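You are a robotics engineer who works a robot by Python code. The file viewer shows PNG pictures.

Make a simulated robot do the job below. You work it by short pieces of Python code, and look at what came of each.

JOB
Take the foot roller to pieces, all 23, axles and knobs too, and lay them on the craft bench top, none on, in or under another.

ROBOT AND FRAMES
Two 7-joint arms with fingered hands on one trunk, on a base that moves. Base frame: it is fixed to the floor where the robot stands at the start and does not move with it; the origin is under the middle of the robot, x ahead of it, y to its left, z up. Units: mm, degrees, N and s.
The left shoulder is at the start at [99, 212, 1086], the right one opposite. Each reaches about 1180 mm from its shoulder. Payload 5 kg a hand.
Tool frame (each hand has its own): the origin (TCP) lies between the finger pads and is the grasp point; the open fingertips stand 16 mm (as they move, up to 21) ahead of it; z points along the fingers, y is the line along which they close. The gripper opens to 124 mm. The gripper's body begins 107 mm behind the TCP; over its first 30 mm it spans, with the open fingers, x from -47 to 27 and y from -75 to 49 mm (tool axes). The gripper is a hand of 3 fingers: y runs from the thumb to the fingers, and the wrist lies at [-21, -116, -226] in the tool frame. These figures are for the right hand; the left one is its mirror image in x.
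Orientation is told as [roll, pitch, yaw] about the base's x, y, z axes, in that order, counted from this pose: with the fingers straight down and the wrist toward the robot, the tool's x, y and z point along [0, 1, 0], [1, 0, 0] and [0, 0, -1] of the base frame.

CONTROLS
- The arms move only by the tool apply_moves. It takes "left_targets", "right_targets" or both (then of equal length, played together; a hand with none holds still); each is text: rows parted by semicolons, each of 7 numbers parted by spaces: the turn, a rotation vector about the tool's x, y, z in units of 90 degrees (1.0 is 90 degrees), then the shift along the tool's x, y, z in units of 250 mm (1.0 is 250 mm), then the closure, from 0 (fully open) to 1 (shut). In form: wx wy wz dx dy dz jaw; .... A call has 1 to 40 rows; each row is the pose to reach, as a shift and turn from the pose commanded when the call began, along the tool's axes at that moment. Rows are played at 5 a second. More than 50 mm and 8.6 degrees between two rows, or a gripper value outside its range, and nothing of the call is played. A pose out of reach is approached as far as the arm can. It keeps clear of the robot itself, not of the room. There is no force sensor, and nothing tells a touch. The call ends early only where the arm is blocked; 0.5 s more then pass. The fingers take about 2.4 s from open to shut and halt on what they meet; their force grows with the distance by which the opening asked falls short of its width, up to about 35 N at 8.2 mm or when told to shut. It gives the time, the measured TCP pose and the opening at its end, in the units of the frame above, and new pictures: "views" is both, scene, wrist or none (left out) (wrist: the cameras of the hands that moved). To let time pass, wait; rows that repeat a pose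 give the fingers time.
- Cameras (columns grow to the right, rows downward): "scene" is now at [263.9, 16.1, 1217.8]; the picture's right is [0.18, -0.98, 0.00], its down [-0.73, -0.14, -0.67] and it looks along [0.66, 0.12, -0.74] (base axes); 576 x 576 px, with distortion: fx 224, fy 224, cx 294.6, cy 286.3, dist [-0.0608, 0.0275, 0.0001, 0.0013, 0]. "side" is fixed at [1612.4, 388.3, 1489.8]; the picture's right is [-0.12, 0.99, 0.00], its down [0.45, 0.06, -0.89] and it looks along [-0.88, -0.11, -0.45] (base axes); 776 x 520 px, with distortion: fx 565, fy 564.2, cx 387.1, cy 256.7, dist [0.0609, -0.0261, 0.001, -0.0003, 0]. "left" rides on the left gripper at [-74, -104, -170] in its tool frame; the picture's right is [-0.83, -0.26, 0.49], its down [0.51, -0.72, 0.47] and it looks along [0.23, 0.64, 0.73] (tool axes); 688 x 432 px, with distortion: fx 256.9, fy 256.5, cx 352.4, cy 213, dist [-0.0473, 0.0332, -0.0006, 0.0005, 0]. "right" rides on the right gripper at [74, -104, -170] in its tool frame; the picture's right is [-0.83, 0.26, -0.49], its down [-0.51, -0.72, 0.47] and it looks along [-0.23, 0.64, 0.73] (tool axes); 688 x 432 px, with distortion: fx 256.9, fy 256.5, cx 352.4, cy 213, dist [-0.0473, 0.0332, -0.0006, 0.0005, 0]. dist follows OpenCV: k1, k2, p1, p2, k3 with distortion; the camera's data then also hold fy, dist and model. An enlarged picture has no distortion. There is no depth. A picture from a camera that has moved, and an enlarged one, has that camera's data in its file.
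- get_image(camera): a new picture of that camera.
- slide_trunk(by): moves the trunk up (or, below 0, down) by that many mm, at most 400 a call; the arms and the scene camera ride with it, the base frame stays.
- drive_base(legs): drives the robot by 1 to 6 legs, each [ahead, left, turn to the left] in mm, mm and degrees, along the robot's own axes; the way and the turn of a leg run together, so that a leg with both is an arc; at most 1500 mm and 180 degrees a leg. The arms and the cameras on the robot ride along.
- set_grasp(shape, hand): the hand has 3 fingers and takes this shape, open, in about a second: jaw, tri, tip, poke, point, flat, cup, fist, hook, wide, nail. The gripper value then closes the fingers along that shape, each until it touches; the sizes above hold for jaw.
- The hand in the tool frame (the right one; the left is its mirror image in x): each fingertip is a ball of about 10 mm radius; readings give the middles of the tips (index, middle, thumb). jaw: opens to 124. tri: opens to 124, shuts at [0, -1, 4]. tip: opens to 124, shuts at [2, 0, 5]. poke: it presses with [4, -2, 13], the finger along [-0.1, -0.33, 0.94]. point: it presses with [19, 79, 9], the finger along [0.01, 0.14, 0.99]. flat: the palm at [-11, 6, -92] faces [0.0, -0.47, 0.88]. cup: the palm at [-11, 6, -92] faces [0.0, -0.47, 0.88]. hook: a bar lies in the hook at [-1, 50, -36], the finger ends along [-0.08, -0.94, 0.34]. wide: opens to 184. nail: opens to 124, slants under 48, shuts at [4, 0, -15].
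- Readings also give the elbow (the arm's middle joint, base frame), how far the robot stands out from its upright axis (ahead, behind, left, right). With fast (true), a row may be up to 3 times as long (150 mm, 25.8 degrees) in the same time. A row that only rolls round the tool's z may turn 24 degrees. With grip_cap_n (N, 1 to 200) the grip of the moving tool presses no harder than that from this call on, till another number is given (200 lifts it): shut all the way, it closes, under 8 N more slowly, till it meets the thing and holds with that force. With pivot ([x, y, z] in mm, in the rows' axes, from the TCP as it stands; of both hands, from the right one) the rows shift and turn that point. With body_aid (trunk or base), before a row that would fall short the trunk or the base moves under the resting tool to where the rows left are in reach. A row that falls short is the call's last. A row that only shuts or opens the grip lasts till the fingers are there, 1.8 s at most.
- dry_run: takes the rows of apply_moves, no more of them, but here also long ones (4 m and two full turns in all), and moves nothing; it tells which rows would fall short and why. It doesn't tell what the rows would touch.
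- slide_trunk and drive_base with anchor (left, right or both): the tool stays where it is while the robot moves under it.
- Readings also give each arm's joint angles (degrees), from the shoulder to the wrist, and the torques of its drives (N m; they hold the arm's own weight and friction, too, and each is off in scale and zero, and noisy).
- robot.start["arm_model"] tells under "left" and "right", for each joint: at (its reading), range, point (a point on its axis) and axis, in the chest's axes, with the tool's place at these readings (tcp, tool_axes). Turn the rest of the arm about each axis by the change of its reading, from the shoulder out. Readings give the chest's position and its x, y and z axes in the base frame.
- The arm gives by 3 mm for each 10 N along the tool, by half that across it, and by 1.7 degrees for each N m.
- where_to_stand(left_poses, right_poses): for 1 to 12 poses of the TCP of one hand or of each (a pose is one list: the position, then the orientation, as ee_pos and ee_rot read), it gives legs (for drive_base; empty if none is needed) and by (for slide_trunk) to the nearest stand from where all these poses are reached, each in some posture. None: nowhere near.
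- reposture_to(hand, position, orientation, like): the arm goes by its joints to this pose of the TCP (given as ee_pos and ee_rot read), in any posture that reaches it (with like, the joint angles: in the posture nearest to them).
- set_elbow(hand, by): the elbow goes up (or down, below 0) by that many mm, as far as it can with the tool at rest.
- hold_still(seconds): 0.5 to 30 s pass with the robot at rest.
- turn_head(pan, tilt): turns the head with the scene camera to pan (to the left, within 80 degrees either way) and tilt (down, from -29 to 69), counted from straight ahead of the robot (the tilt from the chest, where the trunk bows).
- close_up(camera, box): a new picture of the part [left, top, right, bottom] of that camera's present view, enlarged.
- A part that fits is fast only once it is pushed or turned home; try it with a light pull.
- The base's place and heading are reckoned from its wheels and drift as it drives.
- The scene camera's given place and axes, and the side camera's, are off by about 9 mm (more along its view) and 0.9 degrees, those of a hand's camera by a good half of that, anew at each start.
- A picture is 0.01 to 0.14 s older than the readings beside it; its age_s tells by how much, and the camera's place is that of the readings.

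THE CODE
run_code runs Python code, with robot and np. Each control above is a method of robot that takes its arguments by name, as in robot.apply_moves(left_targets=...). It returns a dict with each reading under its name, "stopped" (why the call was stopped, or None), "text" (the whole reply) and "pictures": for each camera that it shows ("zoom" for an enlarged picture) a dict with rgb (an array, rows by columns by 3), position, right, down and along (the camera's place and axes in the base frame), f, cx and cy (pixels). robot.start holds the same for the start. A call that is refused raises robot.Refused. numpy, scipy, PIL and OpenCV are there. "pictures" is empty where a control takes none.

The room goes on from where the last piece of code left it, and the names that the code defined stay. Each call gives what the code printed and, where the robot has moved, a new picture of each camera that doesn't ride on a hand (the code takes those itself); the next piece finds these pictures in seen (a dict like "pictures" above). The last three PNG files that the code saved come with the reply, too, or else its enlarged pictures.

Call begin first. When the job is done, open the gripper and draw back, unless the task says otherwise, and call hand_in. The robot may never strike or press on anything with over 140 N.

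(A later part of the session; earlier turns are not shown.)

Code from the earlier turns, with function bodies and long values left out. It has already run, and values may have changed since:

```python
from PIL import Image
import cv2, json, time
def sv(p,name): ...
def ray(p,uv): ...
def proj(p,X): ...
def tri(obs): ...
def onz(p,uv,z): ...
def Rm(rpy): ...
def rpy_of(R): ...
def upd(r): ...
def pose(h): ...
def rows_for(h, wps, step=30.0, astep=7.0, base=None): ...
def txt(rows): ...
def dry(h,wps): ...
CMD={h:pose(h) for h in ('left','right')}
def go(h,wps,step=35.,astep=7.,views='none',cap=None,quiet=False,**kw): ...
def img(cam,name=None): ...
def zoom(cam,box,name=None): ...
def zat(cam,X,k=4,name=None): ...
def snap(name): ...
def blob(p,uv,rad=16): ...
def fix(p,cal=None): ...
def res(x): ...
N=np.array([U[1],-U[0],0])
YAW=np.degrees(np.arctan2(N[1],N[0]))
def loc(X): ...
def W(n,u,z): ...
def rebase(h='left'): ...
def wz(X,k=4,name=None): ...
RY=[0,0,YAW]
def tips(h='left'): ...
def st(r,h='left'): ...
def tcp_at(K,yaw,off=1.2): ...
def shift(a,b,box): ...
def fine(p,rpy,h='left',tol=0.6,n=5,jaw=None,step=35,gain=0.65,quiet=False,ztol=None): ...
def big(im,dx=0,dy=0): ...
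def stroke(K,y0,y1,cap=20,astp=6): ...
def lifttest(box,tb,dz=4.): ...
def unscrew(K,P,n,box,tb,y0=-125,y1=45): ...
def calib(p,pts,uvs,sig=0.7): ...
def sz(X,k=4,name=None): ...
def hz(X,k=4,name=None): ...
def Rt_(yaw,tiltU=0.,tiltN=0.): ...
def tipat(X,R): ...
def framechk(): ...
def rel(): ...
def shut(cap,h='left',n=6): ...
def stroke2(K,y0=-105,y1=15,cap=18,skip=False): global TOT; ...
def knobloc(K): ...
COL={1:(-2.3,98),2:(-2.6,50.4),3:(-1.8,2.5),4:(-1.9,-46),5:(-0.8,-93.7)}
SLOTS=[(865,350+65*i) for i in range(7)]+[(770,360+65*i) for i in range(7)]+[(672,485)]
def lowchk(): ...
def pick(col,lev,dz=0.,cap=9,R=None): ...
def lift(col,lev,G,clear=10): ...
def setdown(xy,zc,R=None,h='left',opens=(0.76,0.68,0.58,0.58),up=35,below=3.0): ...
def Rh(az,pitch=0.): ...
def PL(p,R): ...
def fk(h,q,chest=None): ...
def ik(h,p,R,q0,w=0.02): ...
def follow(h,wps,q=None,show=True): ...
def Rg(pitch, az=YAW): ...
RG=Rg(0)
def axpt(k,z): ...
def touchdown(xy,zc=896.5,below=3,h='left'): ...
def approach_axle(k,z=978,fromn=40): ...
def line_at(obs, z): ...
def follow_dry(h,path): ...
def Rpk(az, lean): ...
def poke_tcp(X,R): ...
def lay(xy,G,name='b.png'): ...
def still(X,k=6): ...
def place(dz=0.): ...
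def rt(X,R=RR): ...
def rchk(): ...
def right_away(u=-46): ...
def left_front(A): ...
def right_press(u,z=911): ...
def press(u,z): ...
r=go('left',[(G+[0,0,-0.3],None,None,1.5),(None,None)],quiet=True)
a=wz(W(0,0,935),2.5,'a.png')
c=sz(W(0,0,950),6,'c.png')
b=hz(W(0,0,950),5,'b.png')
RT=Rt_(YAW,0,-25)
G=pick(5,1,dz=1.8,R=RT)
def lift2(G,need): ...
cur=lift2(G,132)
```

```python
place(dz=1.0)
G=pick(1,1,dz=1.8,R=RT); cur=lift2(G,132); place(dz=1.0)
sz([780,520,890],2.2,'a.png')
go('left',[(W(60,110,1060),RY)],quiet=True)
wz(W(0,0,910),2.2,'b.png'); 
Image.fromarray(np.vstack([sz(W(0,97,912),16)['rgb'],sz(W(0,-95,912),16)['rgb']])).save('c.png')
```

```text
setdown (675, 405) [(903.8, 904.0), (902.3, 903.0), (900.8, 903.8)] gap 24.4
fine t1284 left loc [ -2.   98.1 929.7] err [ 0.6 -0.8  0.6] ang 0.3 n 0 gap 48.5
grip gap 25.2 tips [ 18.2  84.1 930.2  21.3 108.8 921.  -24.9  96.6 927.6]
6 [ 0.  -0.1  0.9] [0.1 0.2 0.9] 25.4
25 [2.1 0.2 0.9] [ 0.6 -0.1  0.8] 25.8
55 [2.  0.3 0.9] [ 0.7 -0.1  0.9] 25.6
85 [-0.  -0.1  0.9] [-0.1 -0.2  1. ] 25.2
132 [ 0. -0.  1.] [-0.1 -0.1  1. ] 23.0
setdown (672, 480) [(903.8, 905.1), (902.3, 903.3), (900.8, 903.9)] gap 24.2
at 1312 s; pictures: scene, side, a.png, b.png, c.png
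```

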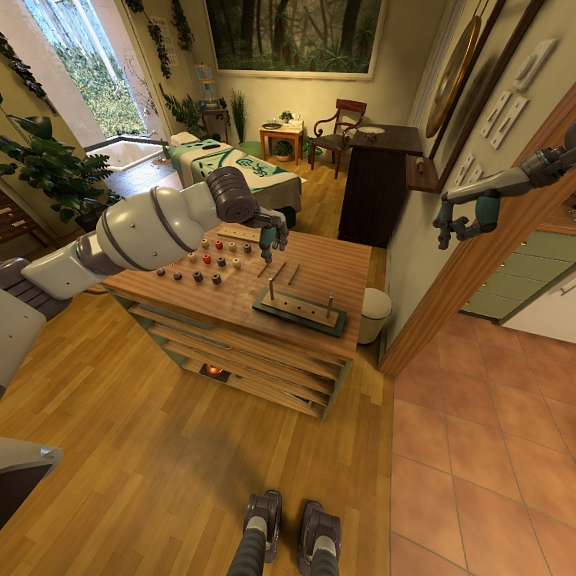

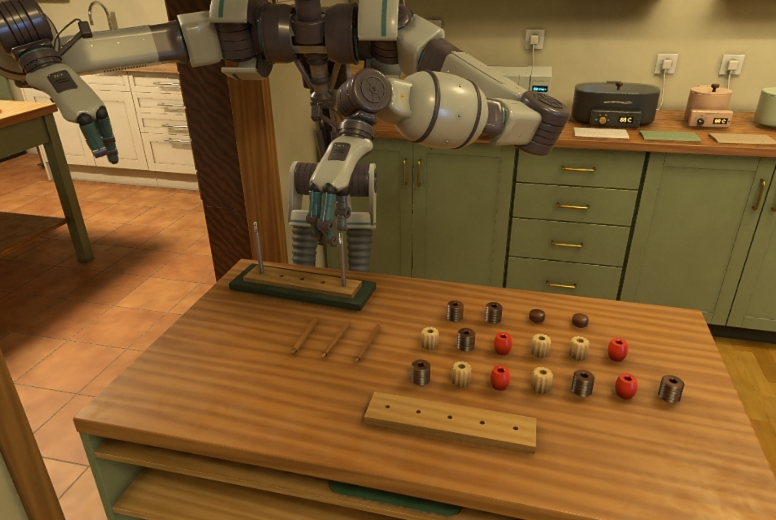

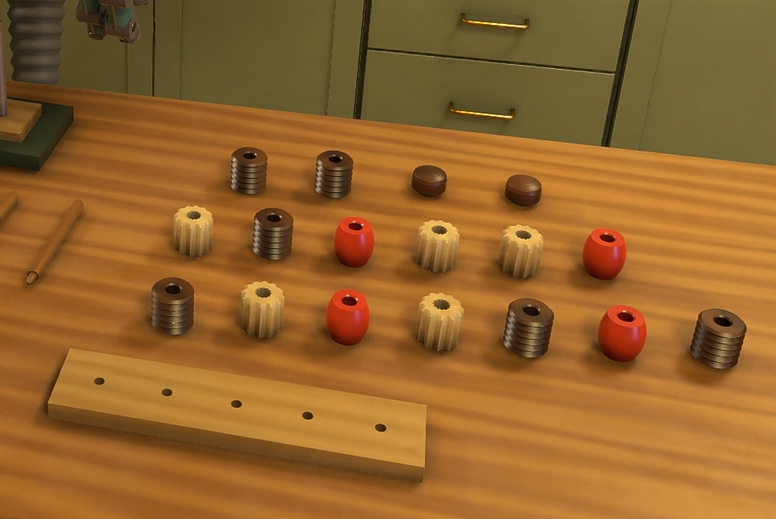

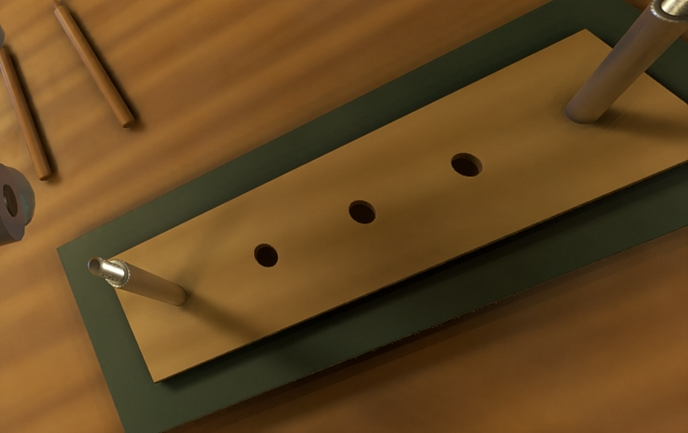

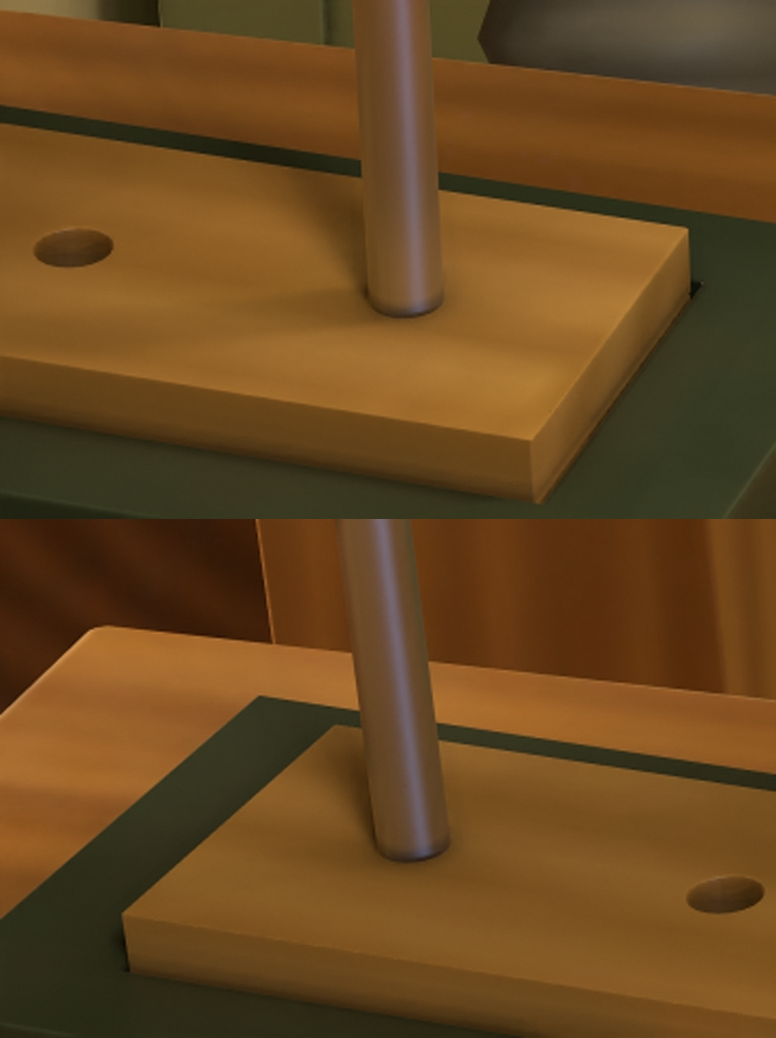

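```python
BASE1=[333,272,357,288]; TOP1=[328,228,358,248]
b0=zoom('side',BASE1)['rgb']; t0_=zoom('side',TOP1)['rgb']
REFS=zoom('side',[220,200,390,320])['rgb']
R1=W(-1.5,96.9,994)
def rodstroke(K,y0=-100,y1=20,cap=25,off=3.2,first=False):
    go('left',[(tcp_at(K,y0,off),[0,0,y0],0.72),(None,None)],step=10,astep=8,quiet=True)
    fine(tcp_at(K,y0,off),[0,0,y0],step=3,n=3,tol=0.8,gain=0.5,quiet=True)
    r=shut(cap,n=8); g0=r['left_finger_gap']; print('gap0',g0,np.array(r['left_fingertips']).ravel(),lowchk()[:2])
    if first: return
    return rodturn(K,y0,y1,off)
def rodturn(K,y0,y1,off=3.2):
    n=int(abs(y1-y0)/5)
    r=go('left',[(tcp_at(K,y,off),[0,0,y]) for y in np.linspace(y0,y1,n+1)][1:]+[(None,None)],astep=8,quiet=True); st(r)
    s1,s2,cur=lowchk(); print('   ',np.array(r['left_fingertips']).ravel(),s1,s2)
    return np.abs(s1[:2]).max()<4 and np.abs(s2[:2]).max()<4
rebase('left')
go('left',[(tcp_at(R1,-100,3.2)+[0,0,70],[0,0,-100],0.72),(None,None)],astep=8,quiet=True)
fine(tcp_at(R1,-100,3.2)+[0,0,60],[0,0,-100],n=2,tol=1.0)
rodstroke(R1,first=True)
wz(R1,5,'a.png'); sz(R1,10,'b.png'); hz(R1,8,'c.png')
```

```text
fine t1317 left loc [  -2.2  101.2 1054.4] err [-0.3  1.2  0.4] ang 0.2 n 2 gap 34.9
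gap0 0.1 [-9.6  0.6  2.1 14.4 -1.1  2.2  0.7 -4.9  1.3] (array([-0.3, -0.2,  0.9]), array([ 1.9, -6.3,  0.5]))
at 1322 s; pictures: scene, side, a.png, b.png, c.png
```

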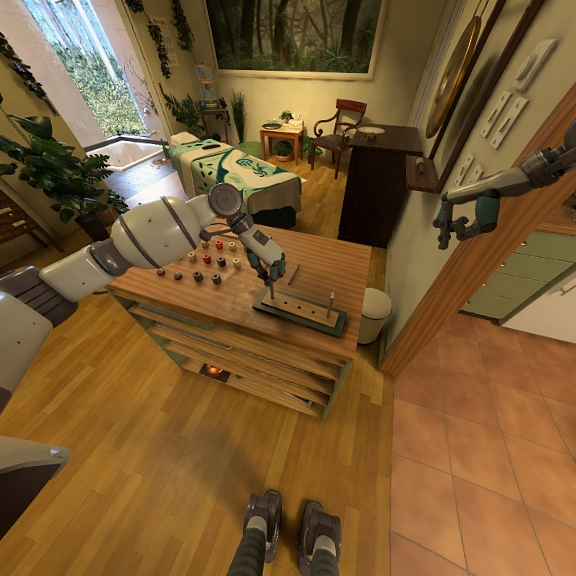

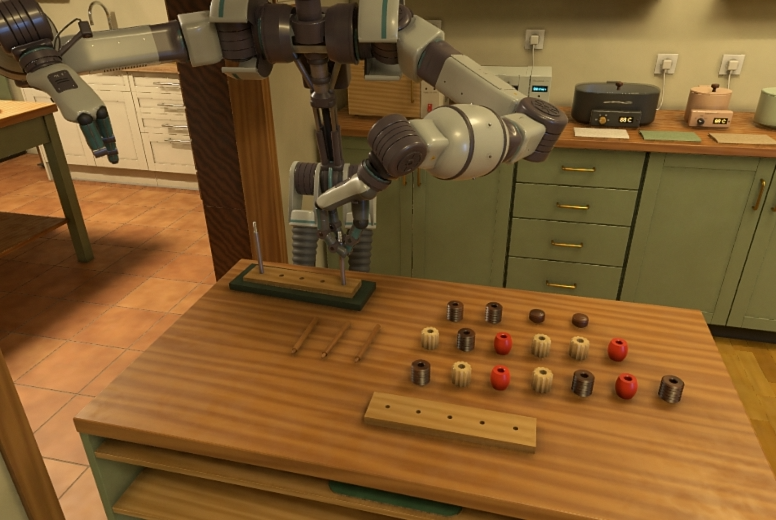

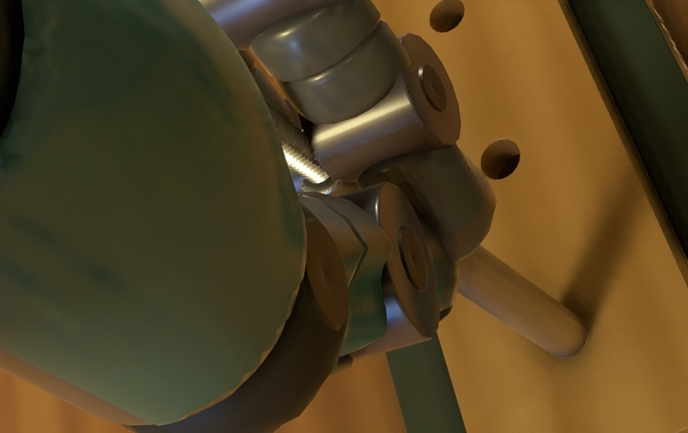

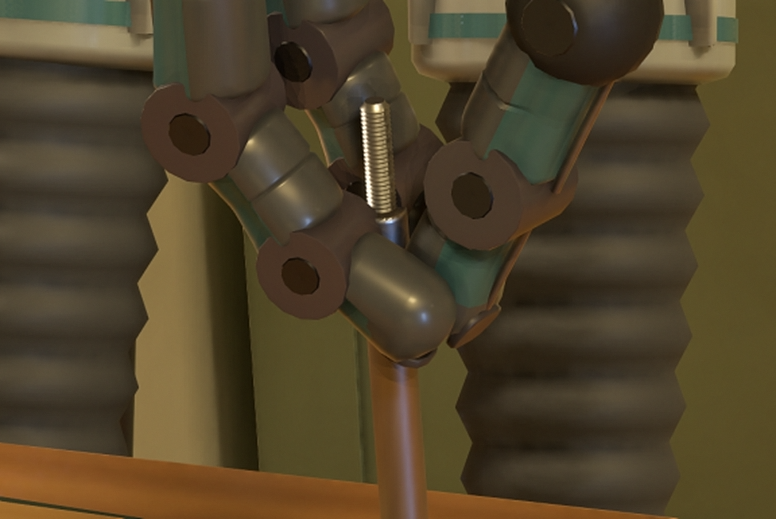

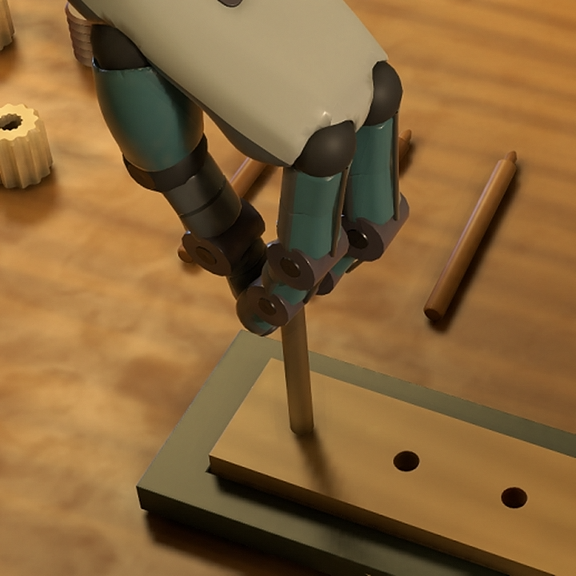

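```python
go('left',[(None,None,0.9)]*2+[(None,None,0.82)]*2+[(None,None,0.72)]*3,quiet=True)
print(lowchk()[:2])
go('left',[(CMD['left'][0]+[0,0,80],None,None,10),(W(50,100,1120),Rg(45),0.8),(W(-5,97,1090),Rg(0))],astep=7,quiet=True); rebase('left')
A=W(-1.5,96.9,978)
def Gat(A,az): 
    R=Rg(0,az); return A-R[:,2]*2.8+R[:,1]*1.0, R
AZ0=YAW-22; AZ1=YAW+20
print(dry('left',[(W(-36,97,1050),RG)]+[Gat(A,az) for az in (AZ0,YAW,AZ1)]))
for az in (AZ0,AZ1):
    G,R=Gat(A,az); print('cam',loc(G+R@[-74,-104,-170]),'wrist',loc(G+R@[21,-116,-226]))
s1,s2,cur=lowchk(); print(s1,s2)
b1=zoom('side',BASE1)['rgb']; t1_=zoom('side',TOP1)['rgb']
Image.fromarray(np.vstack([np.hstack([b0,b1]),np.hstack([t0_,t1_])])).save('a.png')
wz(W(0,97,910),6,'b.png')
```

```text
(array([-0. , -0. ,  0.9]), array([-0. ,  0.1,  0.9]))
every row is in reach
left fingertips at the last pose, as now bent (base frame): [[618.0, 151.0, 965.0], [617.0, 151.0, 989.0], [610.0, 195.0, 977.0]]
cam [-123.1  257.1  904. ] wrist [-170.6  289.2  999. ]
cam [-199.1  134.6  904. ] wrist [-255.8  126.7  999. ]
[-0.  0.  1.] [-0.   0.1  1. ]
at 1330 s; pictures: scene, side, a.png, b.png
```

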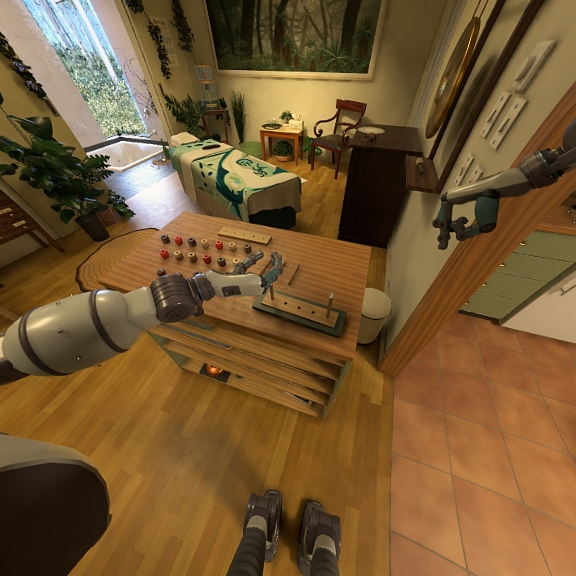

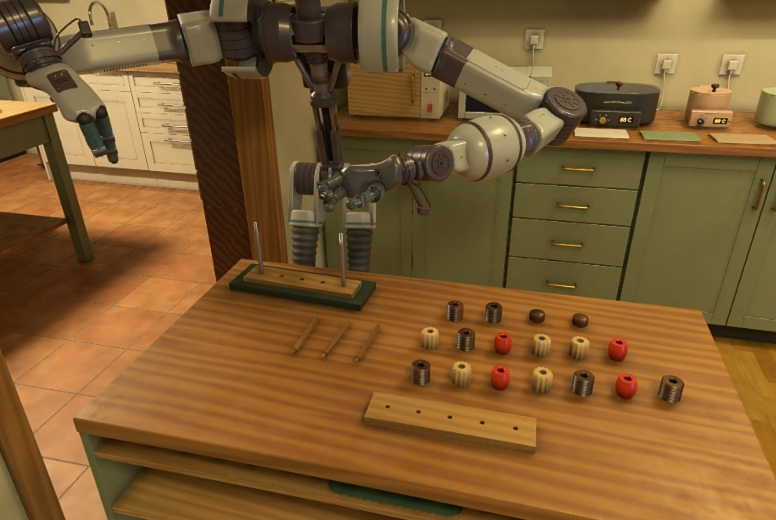

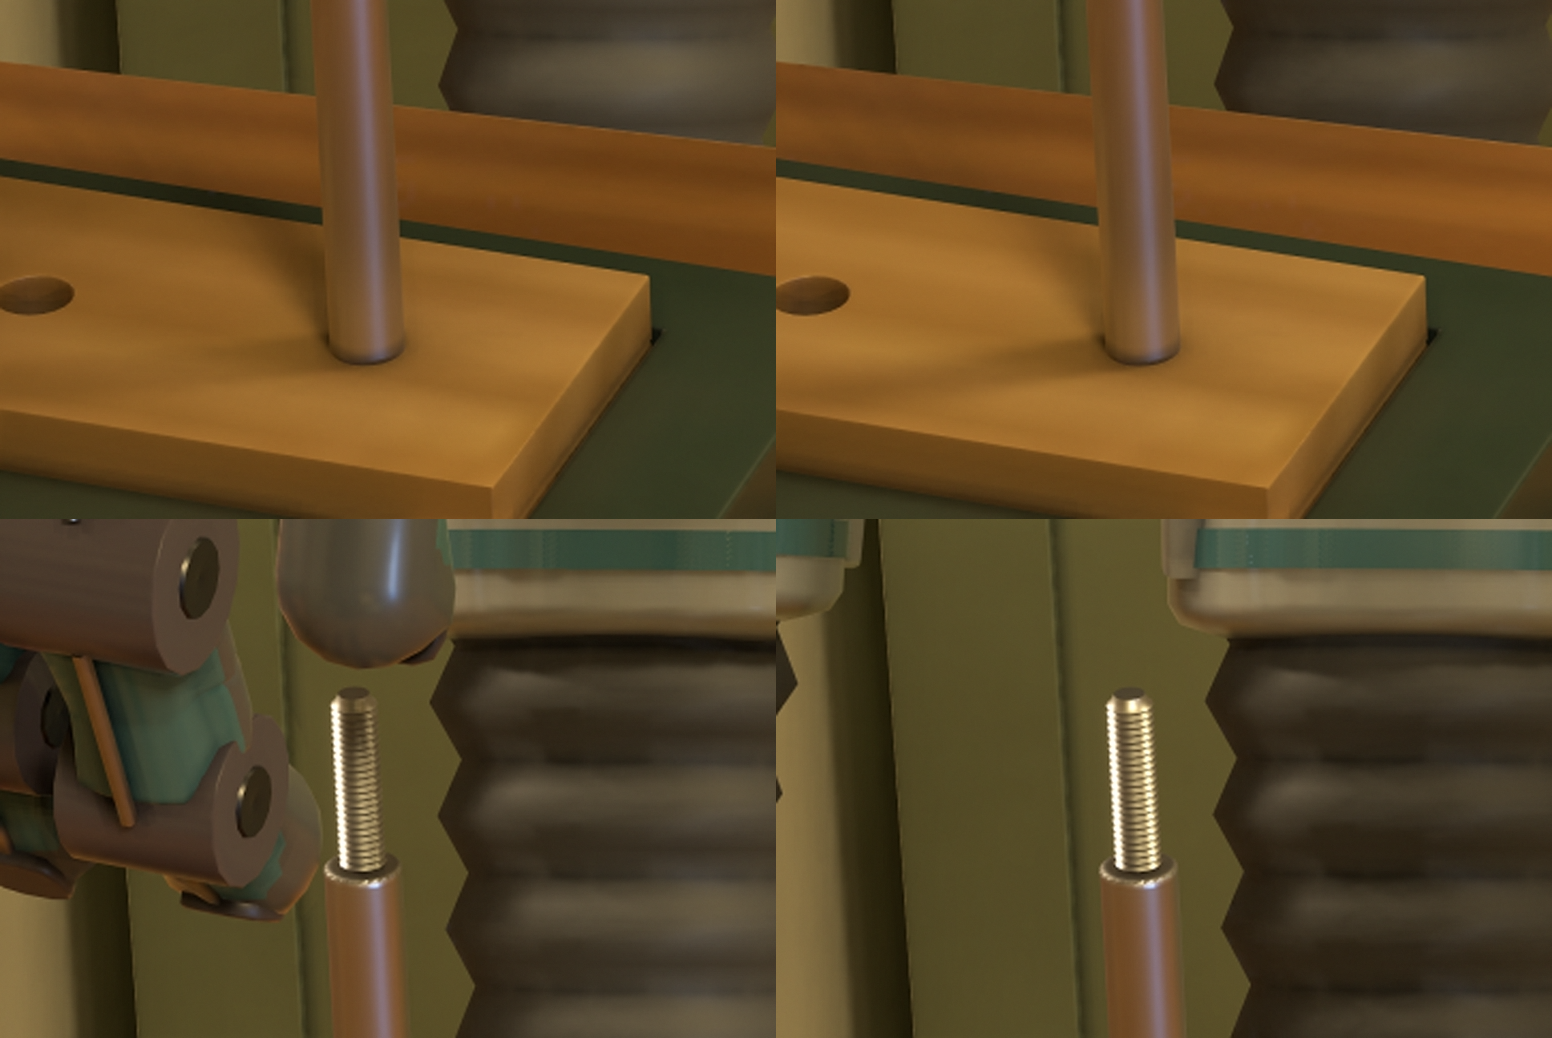

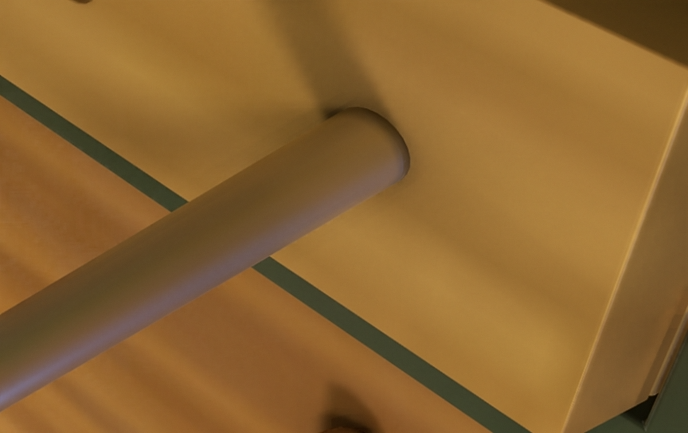

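```python
A=W(-1.4,96.9,986)
AZ0=YAW-12; AZ1=YAW+25
G,R=Gat(A,AZ0)
go('left',[(G-R[:,2]*33+[0,0,60],R),(G-R[:,2]*33,R,None,15),(None,None)],quiet=True)
PV=G-R[:,2]*25+[0,0,-0]; RV=R
fine(PV,RV,step=6,n=3,tol=0.7,gain=0.5)
def topviews(): return zoom('side',[334,229,350,247])['rgb'], wz(W(-1.4,96.9,1012),8)['rgb'], wz(W(-1.4,96.9,915),8)['rgb']
v0=topviews()
go('left',[(G,None,None,3),(None,None)],quiet=True); fine(G,R,n=6,tol=0.8,gain=0.5)
r=shut(25,n=8); st(r); print(lowchk()[:2])
for a0,a1 in ((AZ0,AZ0+18),(AZ0+18,AZ1)):
    r=go('left',[Gat(A,az) for az in np.linspace(a0,a1,9)[1:]]+[(None,None)],quiet=True); st(r); s1,s2,cur=lowchk(); print(s1,s2,np.array(r['left_fingertips']).ravel())
    if np.abs(s2[:2]).max()>5 or r['left_finger_gap']<2: break
Image.fromarray(cur).save('c.png')
go('left',[(None,None,0.8)]*4,quiet=True)
G1,R1_=CMD['left']
go('left',[(G1-R1_[:,2]*28,None,None,5),(PV,RV),(None,None)],quiet=True,astep=5); fine(PV,RV,n=3,tol=0.7,gain=0.5)
v1=topviews(); print(lowchk()[:2])
Image.fromarray(np.hstack([v0[0],v1[0]])).save('a.png'); Image.fromarray(np.vstack([np.hstack([v0[1],v1[1]]),np.hstack([v0[2],v1[2]])])).save('b.png')
```

```text
fine t1333 left loc [-28.9 101.9 985.7] err [-0.   0.2 -0.3] ang 0.3 n 1 gap 25.2
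fine t1338 left loc [ -4.8  97.1 986.1] err [-0.3  0.6  0.1] ang 0.3 n 6 gap 25.2
  loc [ -4.7  96.7 986.1] err [-0.4  0.2  0.1] rot [  89.8   -0.1 -113.5] gap 2.1 tq [24.6 17.2 10.7 14.4  0.9  1.1  0.6]
(array([ 0.5, -0.4,  0.9]), array([ 0.4, -0.1,  1. ]))
  loc [ -2.9  94.8 986.1] err [ 1.2 -0.8  0.1] rot [ 90.2   0.2 -95.9] gap 1.1 tq [16.7 15.5  9.1 19.6  0.4  1.3  0.5]
[ 0.1 -0.9  0.9] [ 1.4 -1.8  0.9] [-12.    9.    5.2  11.6  10.1   4.7  -0.5 -13.3   3.8]
fine t1349 left loc [-27.4 100.9 986.6] err [ 1.2 -1.1  0.6] ang 0.2 n 3 gap 26.4
(array([0.3, 0.8, 0.9]), array([0.3, 0.1, 0.9]))
at 1349 s; pictures: scene, side, c.png, a.png, b.png
```

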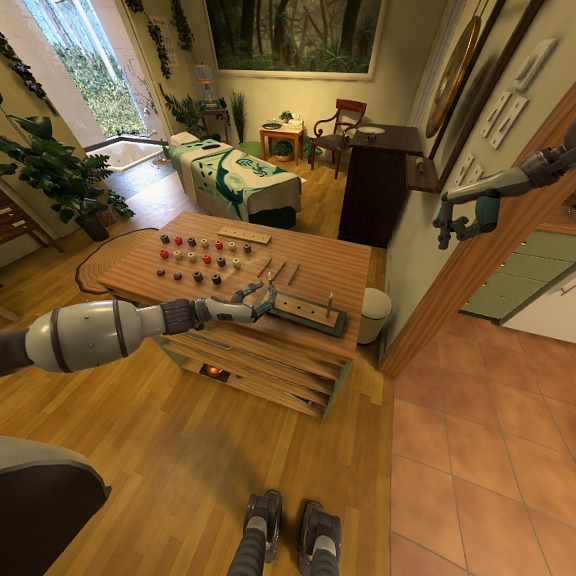

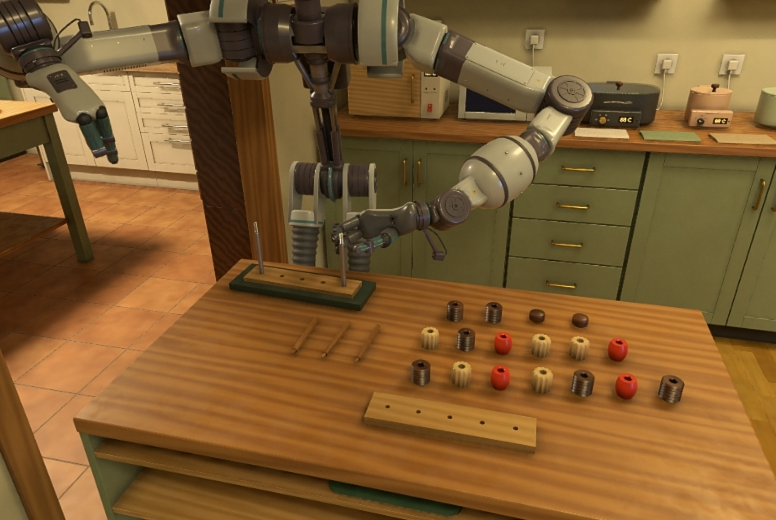

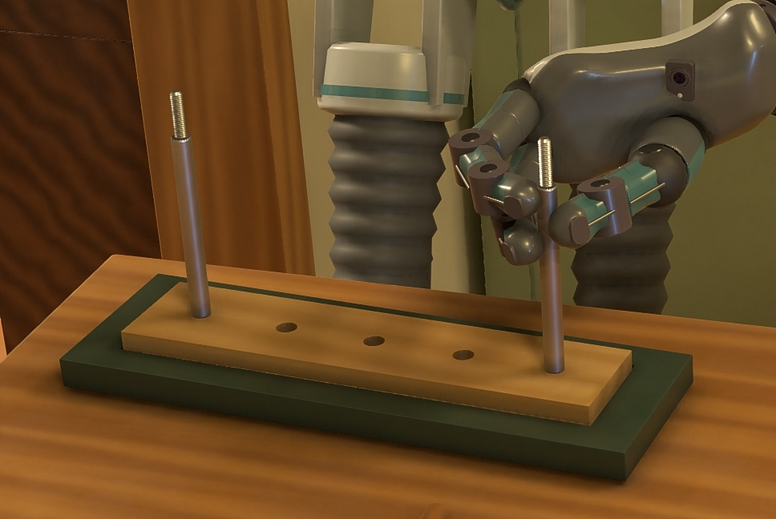

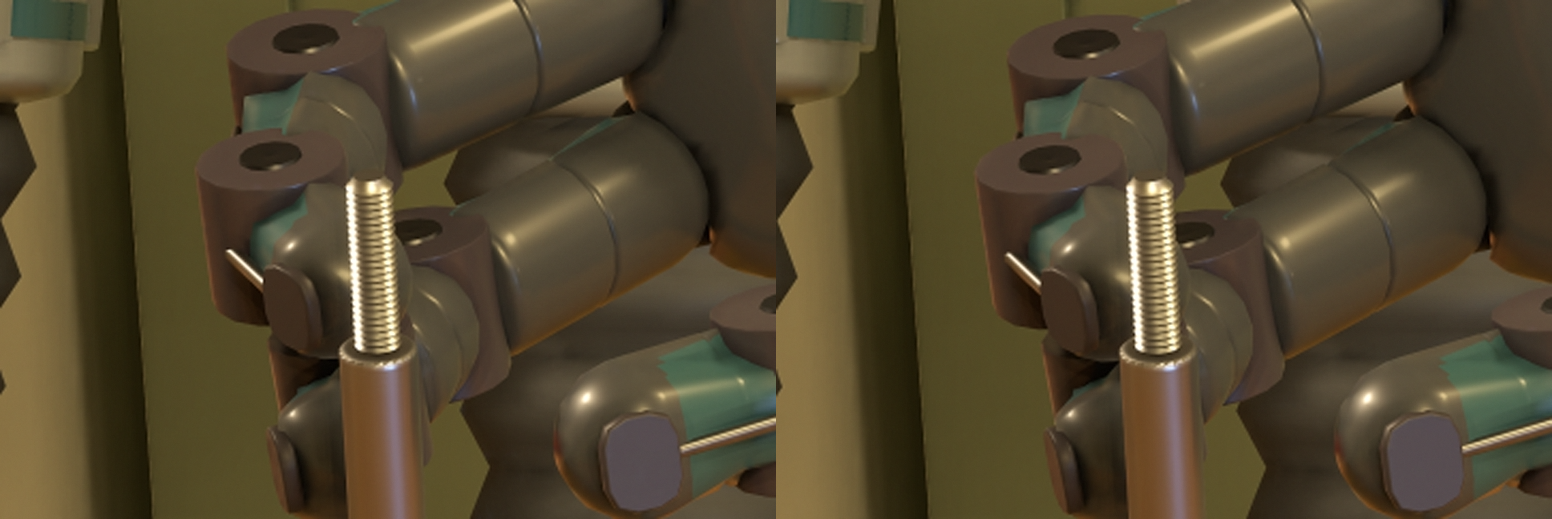

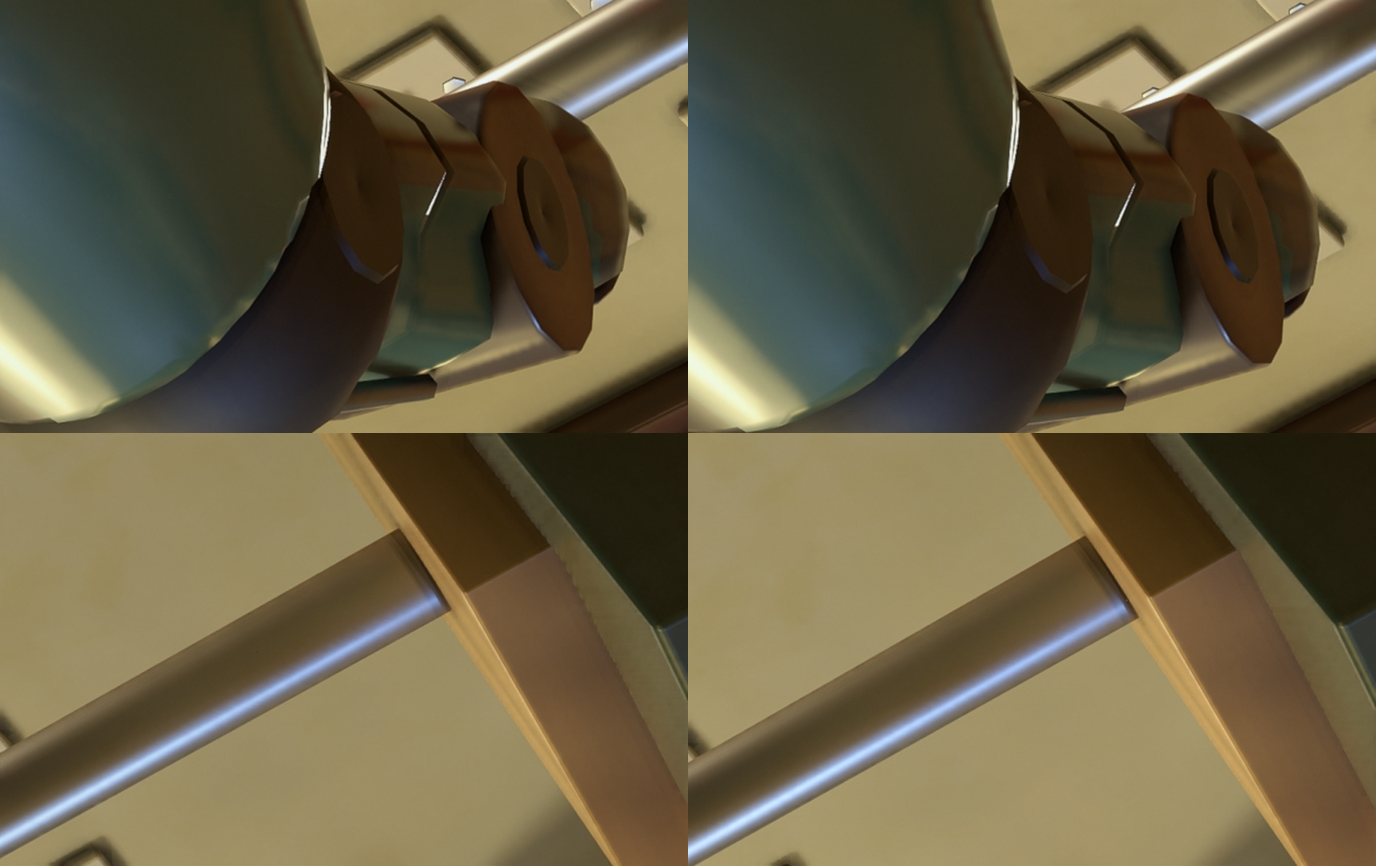

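```python
A=W(-1.2,96.9,982); AZ0=YAW-10; AZ1=YAW+30
def twist(A,cap=200):
    G,R=Gat(A,AZ0)
    go('left',[(G-R[:,2]*12,R,0.8),(G,None,None,3),(None,None)],quiet=True,astep=6,step=10); fine(G,R,n=4,tol=0.9,gain=0.5,quiet=True)
    r=shut(cap,n=7); g0=r['left_finger_gap']
    r=go('left',[Gat(A,az) for az in np.linspace(AZ0,AZ1,15)[1:]]+[(None,None)],quiet=True)
    s1,s2,cur=lowchk(); print('gap',g0,r['left_finger_gap'],s1,s2,np.array(r['left_fingertips']).ravel(),np.array(r['left_joint torques']))
    ok=np.abs(s2[:2]).max()<5 and np.abs(s1[:2]).max()<5
    go('left',[(None,None,0.8)]*4,quiet=True)
    s1,s2,_=lowchk(); return ok and np.abs(s2[:2]).max()<3,cur
print(dry('left',[Gat(A,az) for az in (AZ0,YAW,AZ1)]))
for i in range(5):
    ok,cur=twist(A)
    if not ok: print('check'); break
Image.fromarray(cur).save('c.png')
G1,R1_=CMD['left']
go('left',[(G1-R1_[:,2]*28,None,None,5),(PV,RV),(None,None)],quiet=True,astep=5); fine(PV,RV,n=3,tol=0.7,gain=0.5)
v2=topviews(); print(lowchk()[:2])
Image.fromarray(np.hstack([v0[0],v2[0]])).save('a.png'); Image.fromarray(np.hstack([v0[2],v2[2]])).save('b.png')
```

```text
every row is in reach
left fingertips at the last pose, as now bent (base frame): [[623.0, 152.0, 970.0], [623.0, 152.0, 994.0], [607.0, 195.0, 982.0]]
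gap 1.0 0.3 [-1.5 -6.8  0.4] [-11.9   3.3   0.6] [-14.5   3.9   2.9  12.9  -4.4   0.2  -1.3  -7.3   1.1] [ 4.9  3.  -3.5 23.8  2.4  0.4  0.9]
check
fine t1363 left loc [-29.4 101.8 986.3] err [-0.5  0.2  0.3] ang 0.4 n 0 gap 25.4
(array([-0.7,  1.2,  0.9]), array([0. , 0.4, 0.9]))
at 1363 s; pictures: scene, side, c.png, a.png, b.png
```

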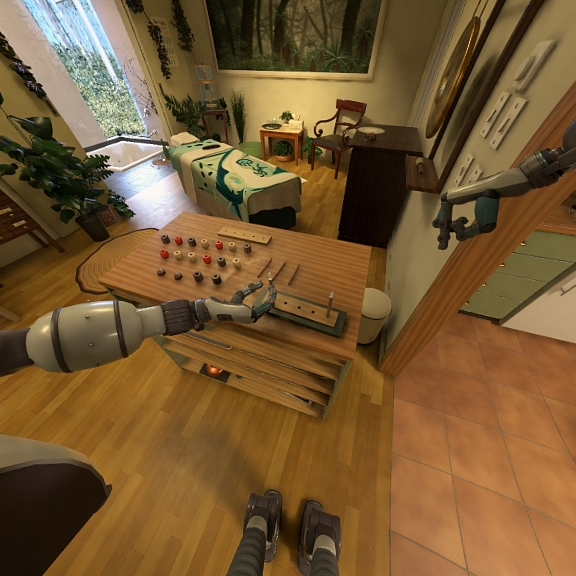

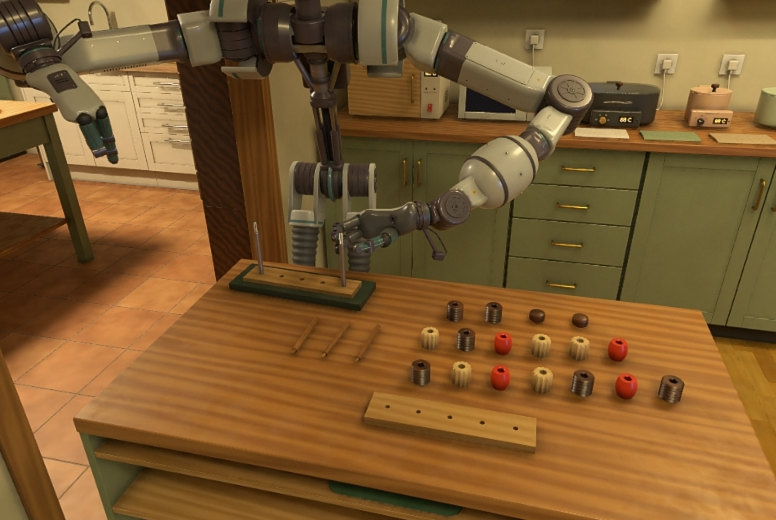

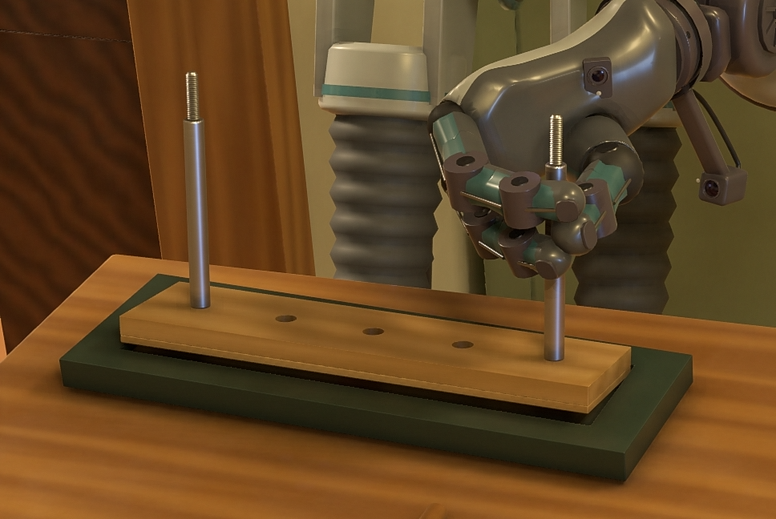

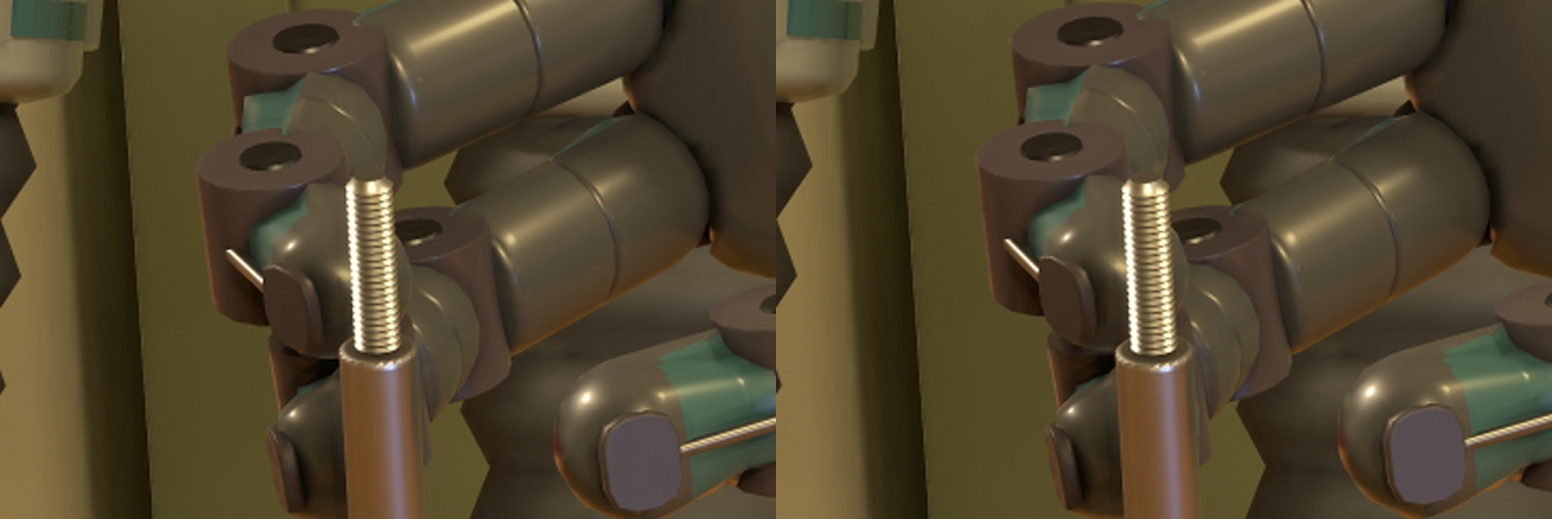

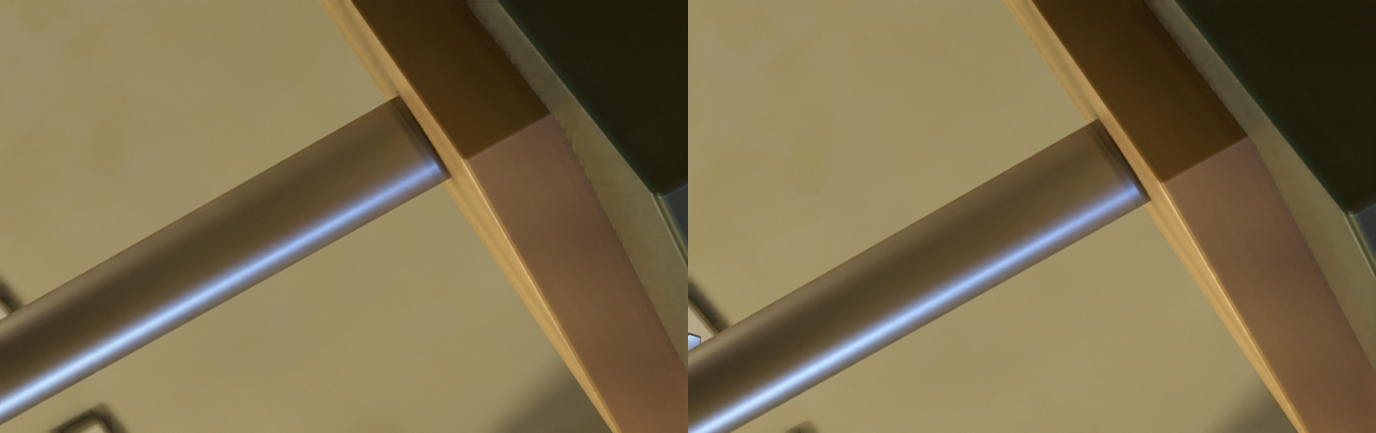

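```python
go('left',[(PV-N*10+[0,0,75],RG,None,15)],quiet=True)
A=W(1.0,-95.2,978); G,R=Gat(A,YAW-8)
go('left',[(W(-36,-95,1060),RG),(G-R[:,2]*33,R,None,15),(None,None)],quiet=True)
right_press(-47,909)
def rz(X,k,name=None): return zat('right',X,k,name)
r1=rz(W(1,-95,1010),6,'a.png'); rz(W(1,-95,915),6,'b.png')
a=wz(A,2.5); c=sz(A+[0,0,30],8); b=hz(A,6,'c.png')
print(proj(b,[W(1,-95.2,z) for z in (907,1027.5)]))
```

```text
fine t1376 right loc [  4.8 -47.9 922.4] err [-1.3 -0.2  0.1] ang 0.4 n 3 gap 0.0
  loc [  3.9 -46.1 916.3] err [-0.   1.4  8. ] rot [48.6 -0.3 78.4] gap 0.0 tq [29.4  6.6  4.9  4.8 -2.5 -0.  -0.7]
[ -2.8 -45.7 916.8]
[[258.7 369. ]
 [288.2 220.1]]
at 1378 s; pictures: scene, side, a.png, b.png, c.png
```

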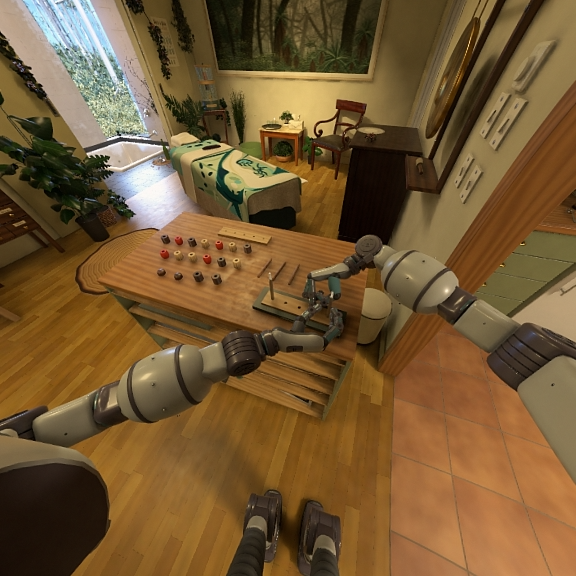

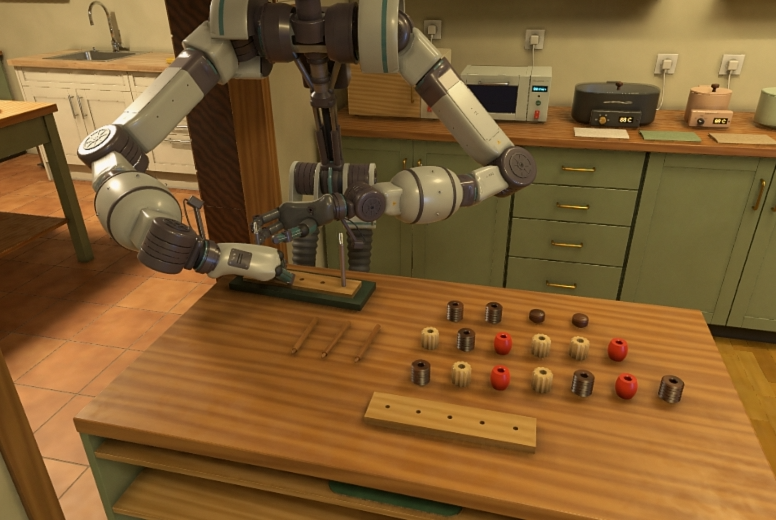

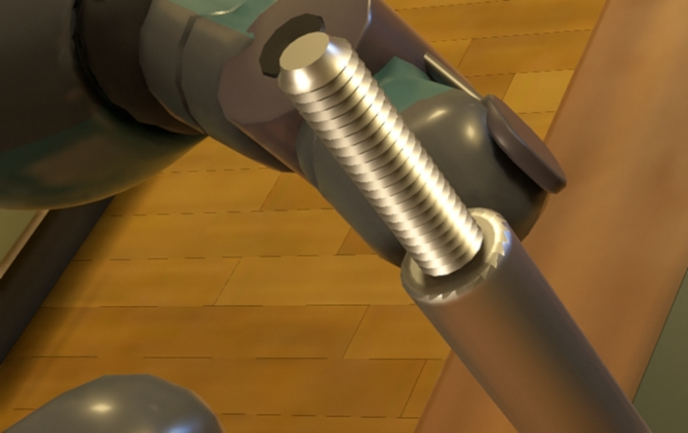

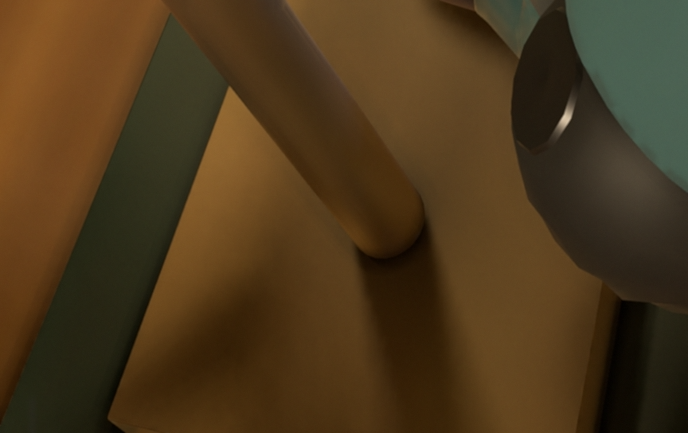

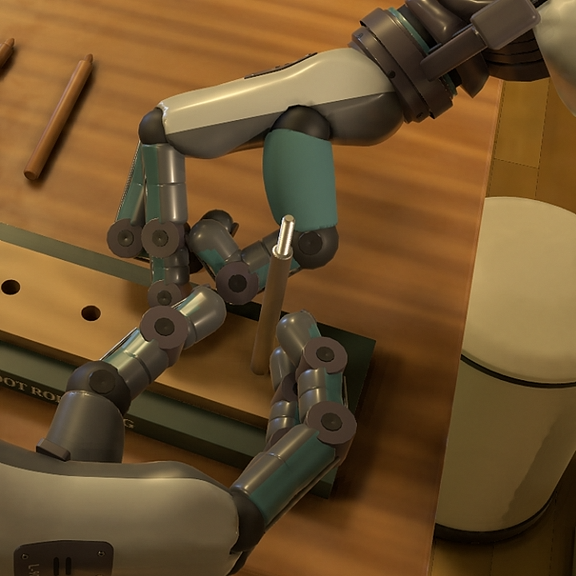

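```python
A=W(1.4,-95.0,972); AZ0=YAW-8
G,R=Gat(A,AZ0); G=G-R[:,2]*0.7
rebase('left'); fine(G-R[:,2]*20,R,step=6,n=2,tol=1.0,gain=0.5)
go('left',[(G,None,None,3),(None,None)],quiet=True); fine(G,R,n=6,tol=0.8,gain=0.5)
pR=img('right'); uv=proj(pR,W(1,-95,1010))[0]; BOXR=[uv[0]-57,uv[1]-36,uv[0]+57,uv[1]+36]
fr=[zoom('right',BOXR)['rgb']]
r=shut(22,n=8); st(r); fr.append(zoom('right',BOXR)['rgb'])
for d in (5,10,15,20):
    G2,R2=Gat(A,AZ0+d); G2=G2-R2[:,2]*0.7
    r=go('left',[(G2,R2),(None,None)],astep=2.5,quiet=True); st(r); fr.append(zoom('right',BOXR)['rgb'])
def crops(fr,tb=(265,15,375,125),sb=(385,190,535,320)):
    out=[]
    for f in fr:
        s=shift(fr[0],f,(270,20,370,120)); s2=shift(fr[0],f,(395,200,525,310)); print(s,s2)
        def cr(b,s):
            M=np.float32([[3,0,-3*(b[0]+s[0])],[0,3,-3*(b[1]+s[1])]]); return cv2.warpAffine(f,M,(450,3*(b[3]-b[1])),flags=cv2.INTER_CUBIC)
        out.append(np.vstack([cr(tb,s),cr(sb,s2)]))
    return out
o=crops(fr); Image.fromarray(np.hstack(o[:3])).save('a.png'); Image.fromarray(np.hstack(o[3:])).save('b.png'); hz(A,6,'c.png')
```

```text
fine t1381 left loc [-21.5 -92.8 972.6] err [ 0.5 -0.2  0.6] ang 0.3 n 1 gap 25.4
fine t1384 left loc [ -2.7 -95.6 972.8] err [-0.5  0.   0.8] ang 0.3 n 2 gap 25.4
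  loc [ -3.9 -95.6 972.8] err [-1.7 -0.1  0.8] rot [  90.2   -0.3 -110. ] gap 4.0 tq [24.7 10.6  9.8 19.3  0.2  1.4  0.4]
  loc [ -4.2 -96.1 972.6] err [-2.  -0.3  0.6] rot [  90.1   -0.4 -104.9] gap 3.5 tq [20.2 10.2  9.7 19.  -0.2  1.2  0.4]
  loc [ -3.6 -97.6 972.4] err [-1.5 -1.5  0.4] rot [  90.2   -0.3 -100. ] gap 3.7 tq [18.9  8.1  8.5 21.8 -0.2  1.4  0.4]
  loc [ -3.3 -98.1 972.3] err [-1.3 -1.7  0.3] rot [ 90.2  -0.4 -95.1] gap 3.7 tq [14.7  5.   7.4 22.  -0.5  1.1  0.4]
  loc [ -3.3 -98.  971.9] err [-1.5 -1.3 -0.1] rot [ 90.2  -0.1 -90.1] gap 3.7 tq [12.2  2.9  6.3 22.2 -0.6  1.1  0.4]
[-0. -0.  1.] [ 0. -0.  1.]
[-11.4 -14.8   0.8] [-5.4 -7.9  0.9]
[ -7.  -17.9   0.8] [ -2.7 -11.6   0.9]
[ -9.3 -16.1   0.8] [ -4.4 -10.1   0.9]
[ -8.5 -16.5   0.8] [ -3.8 -10.2   0.9]
[ -6.7 -17.8   0.8] [ -2.5 -11.7   0.9]
at 1391 s; pictures: scene, side, a.png, b.png, c.png
```

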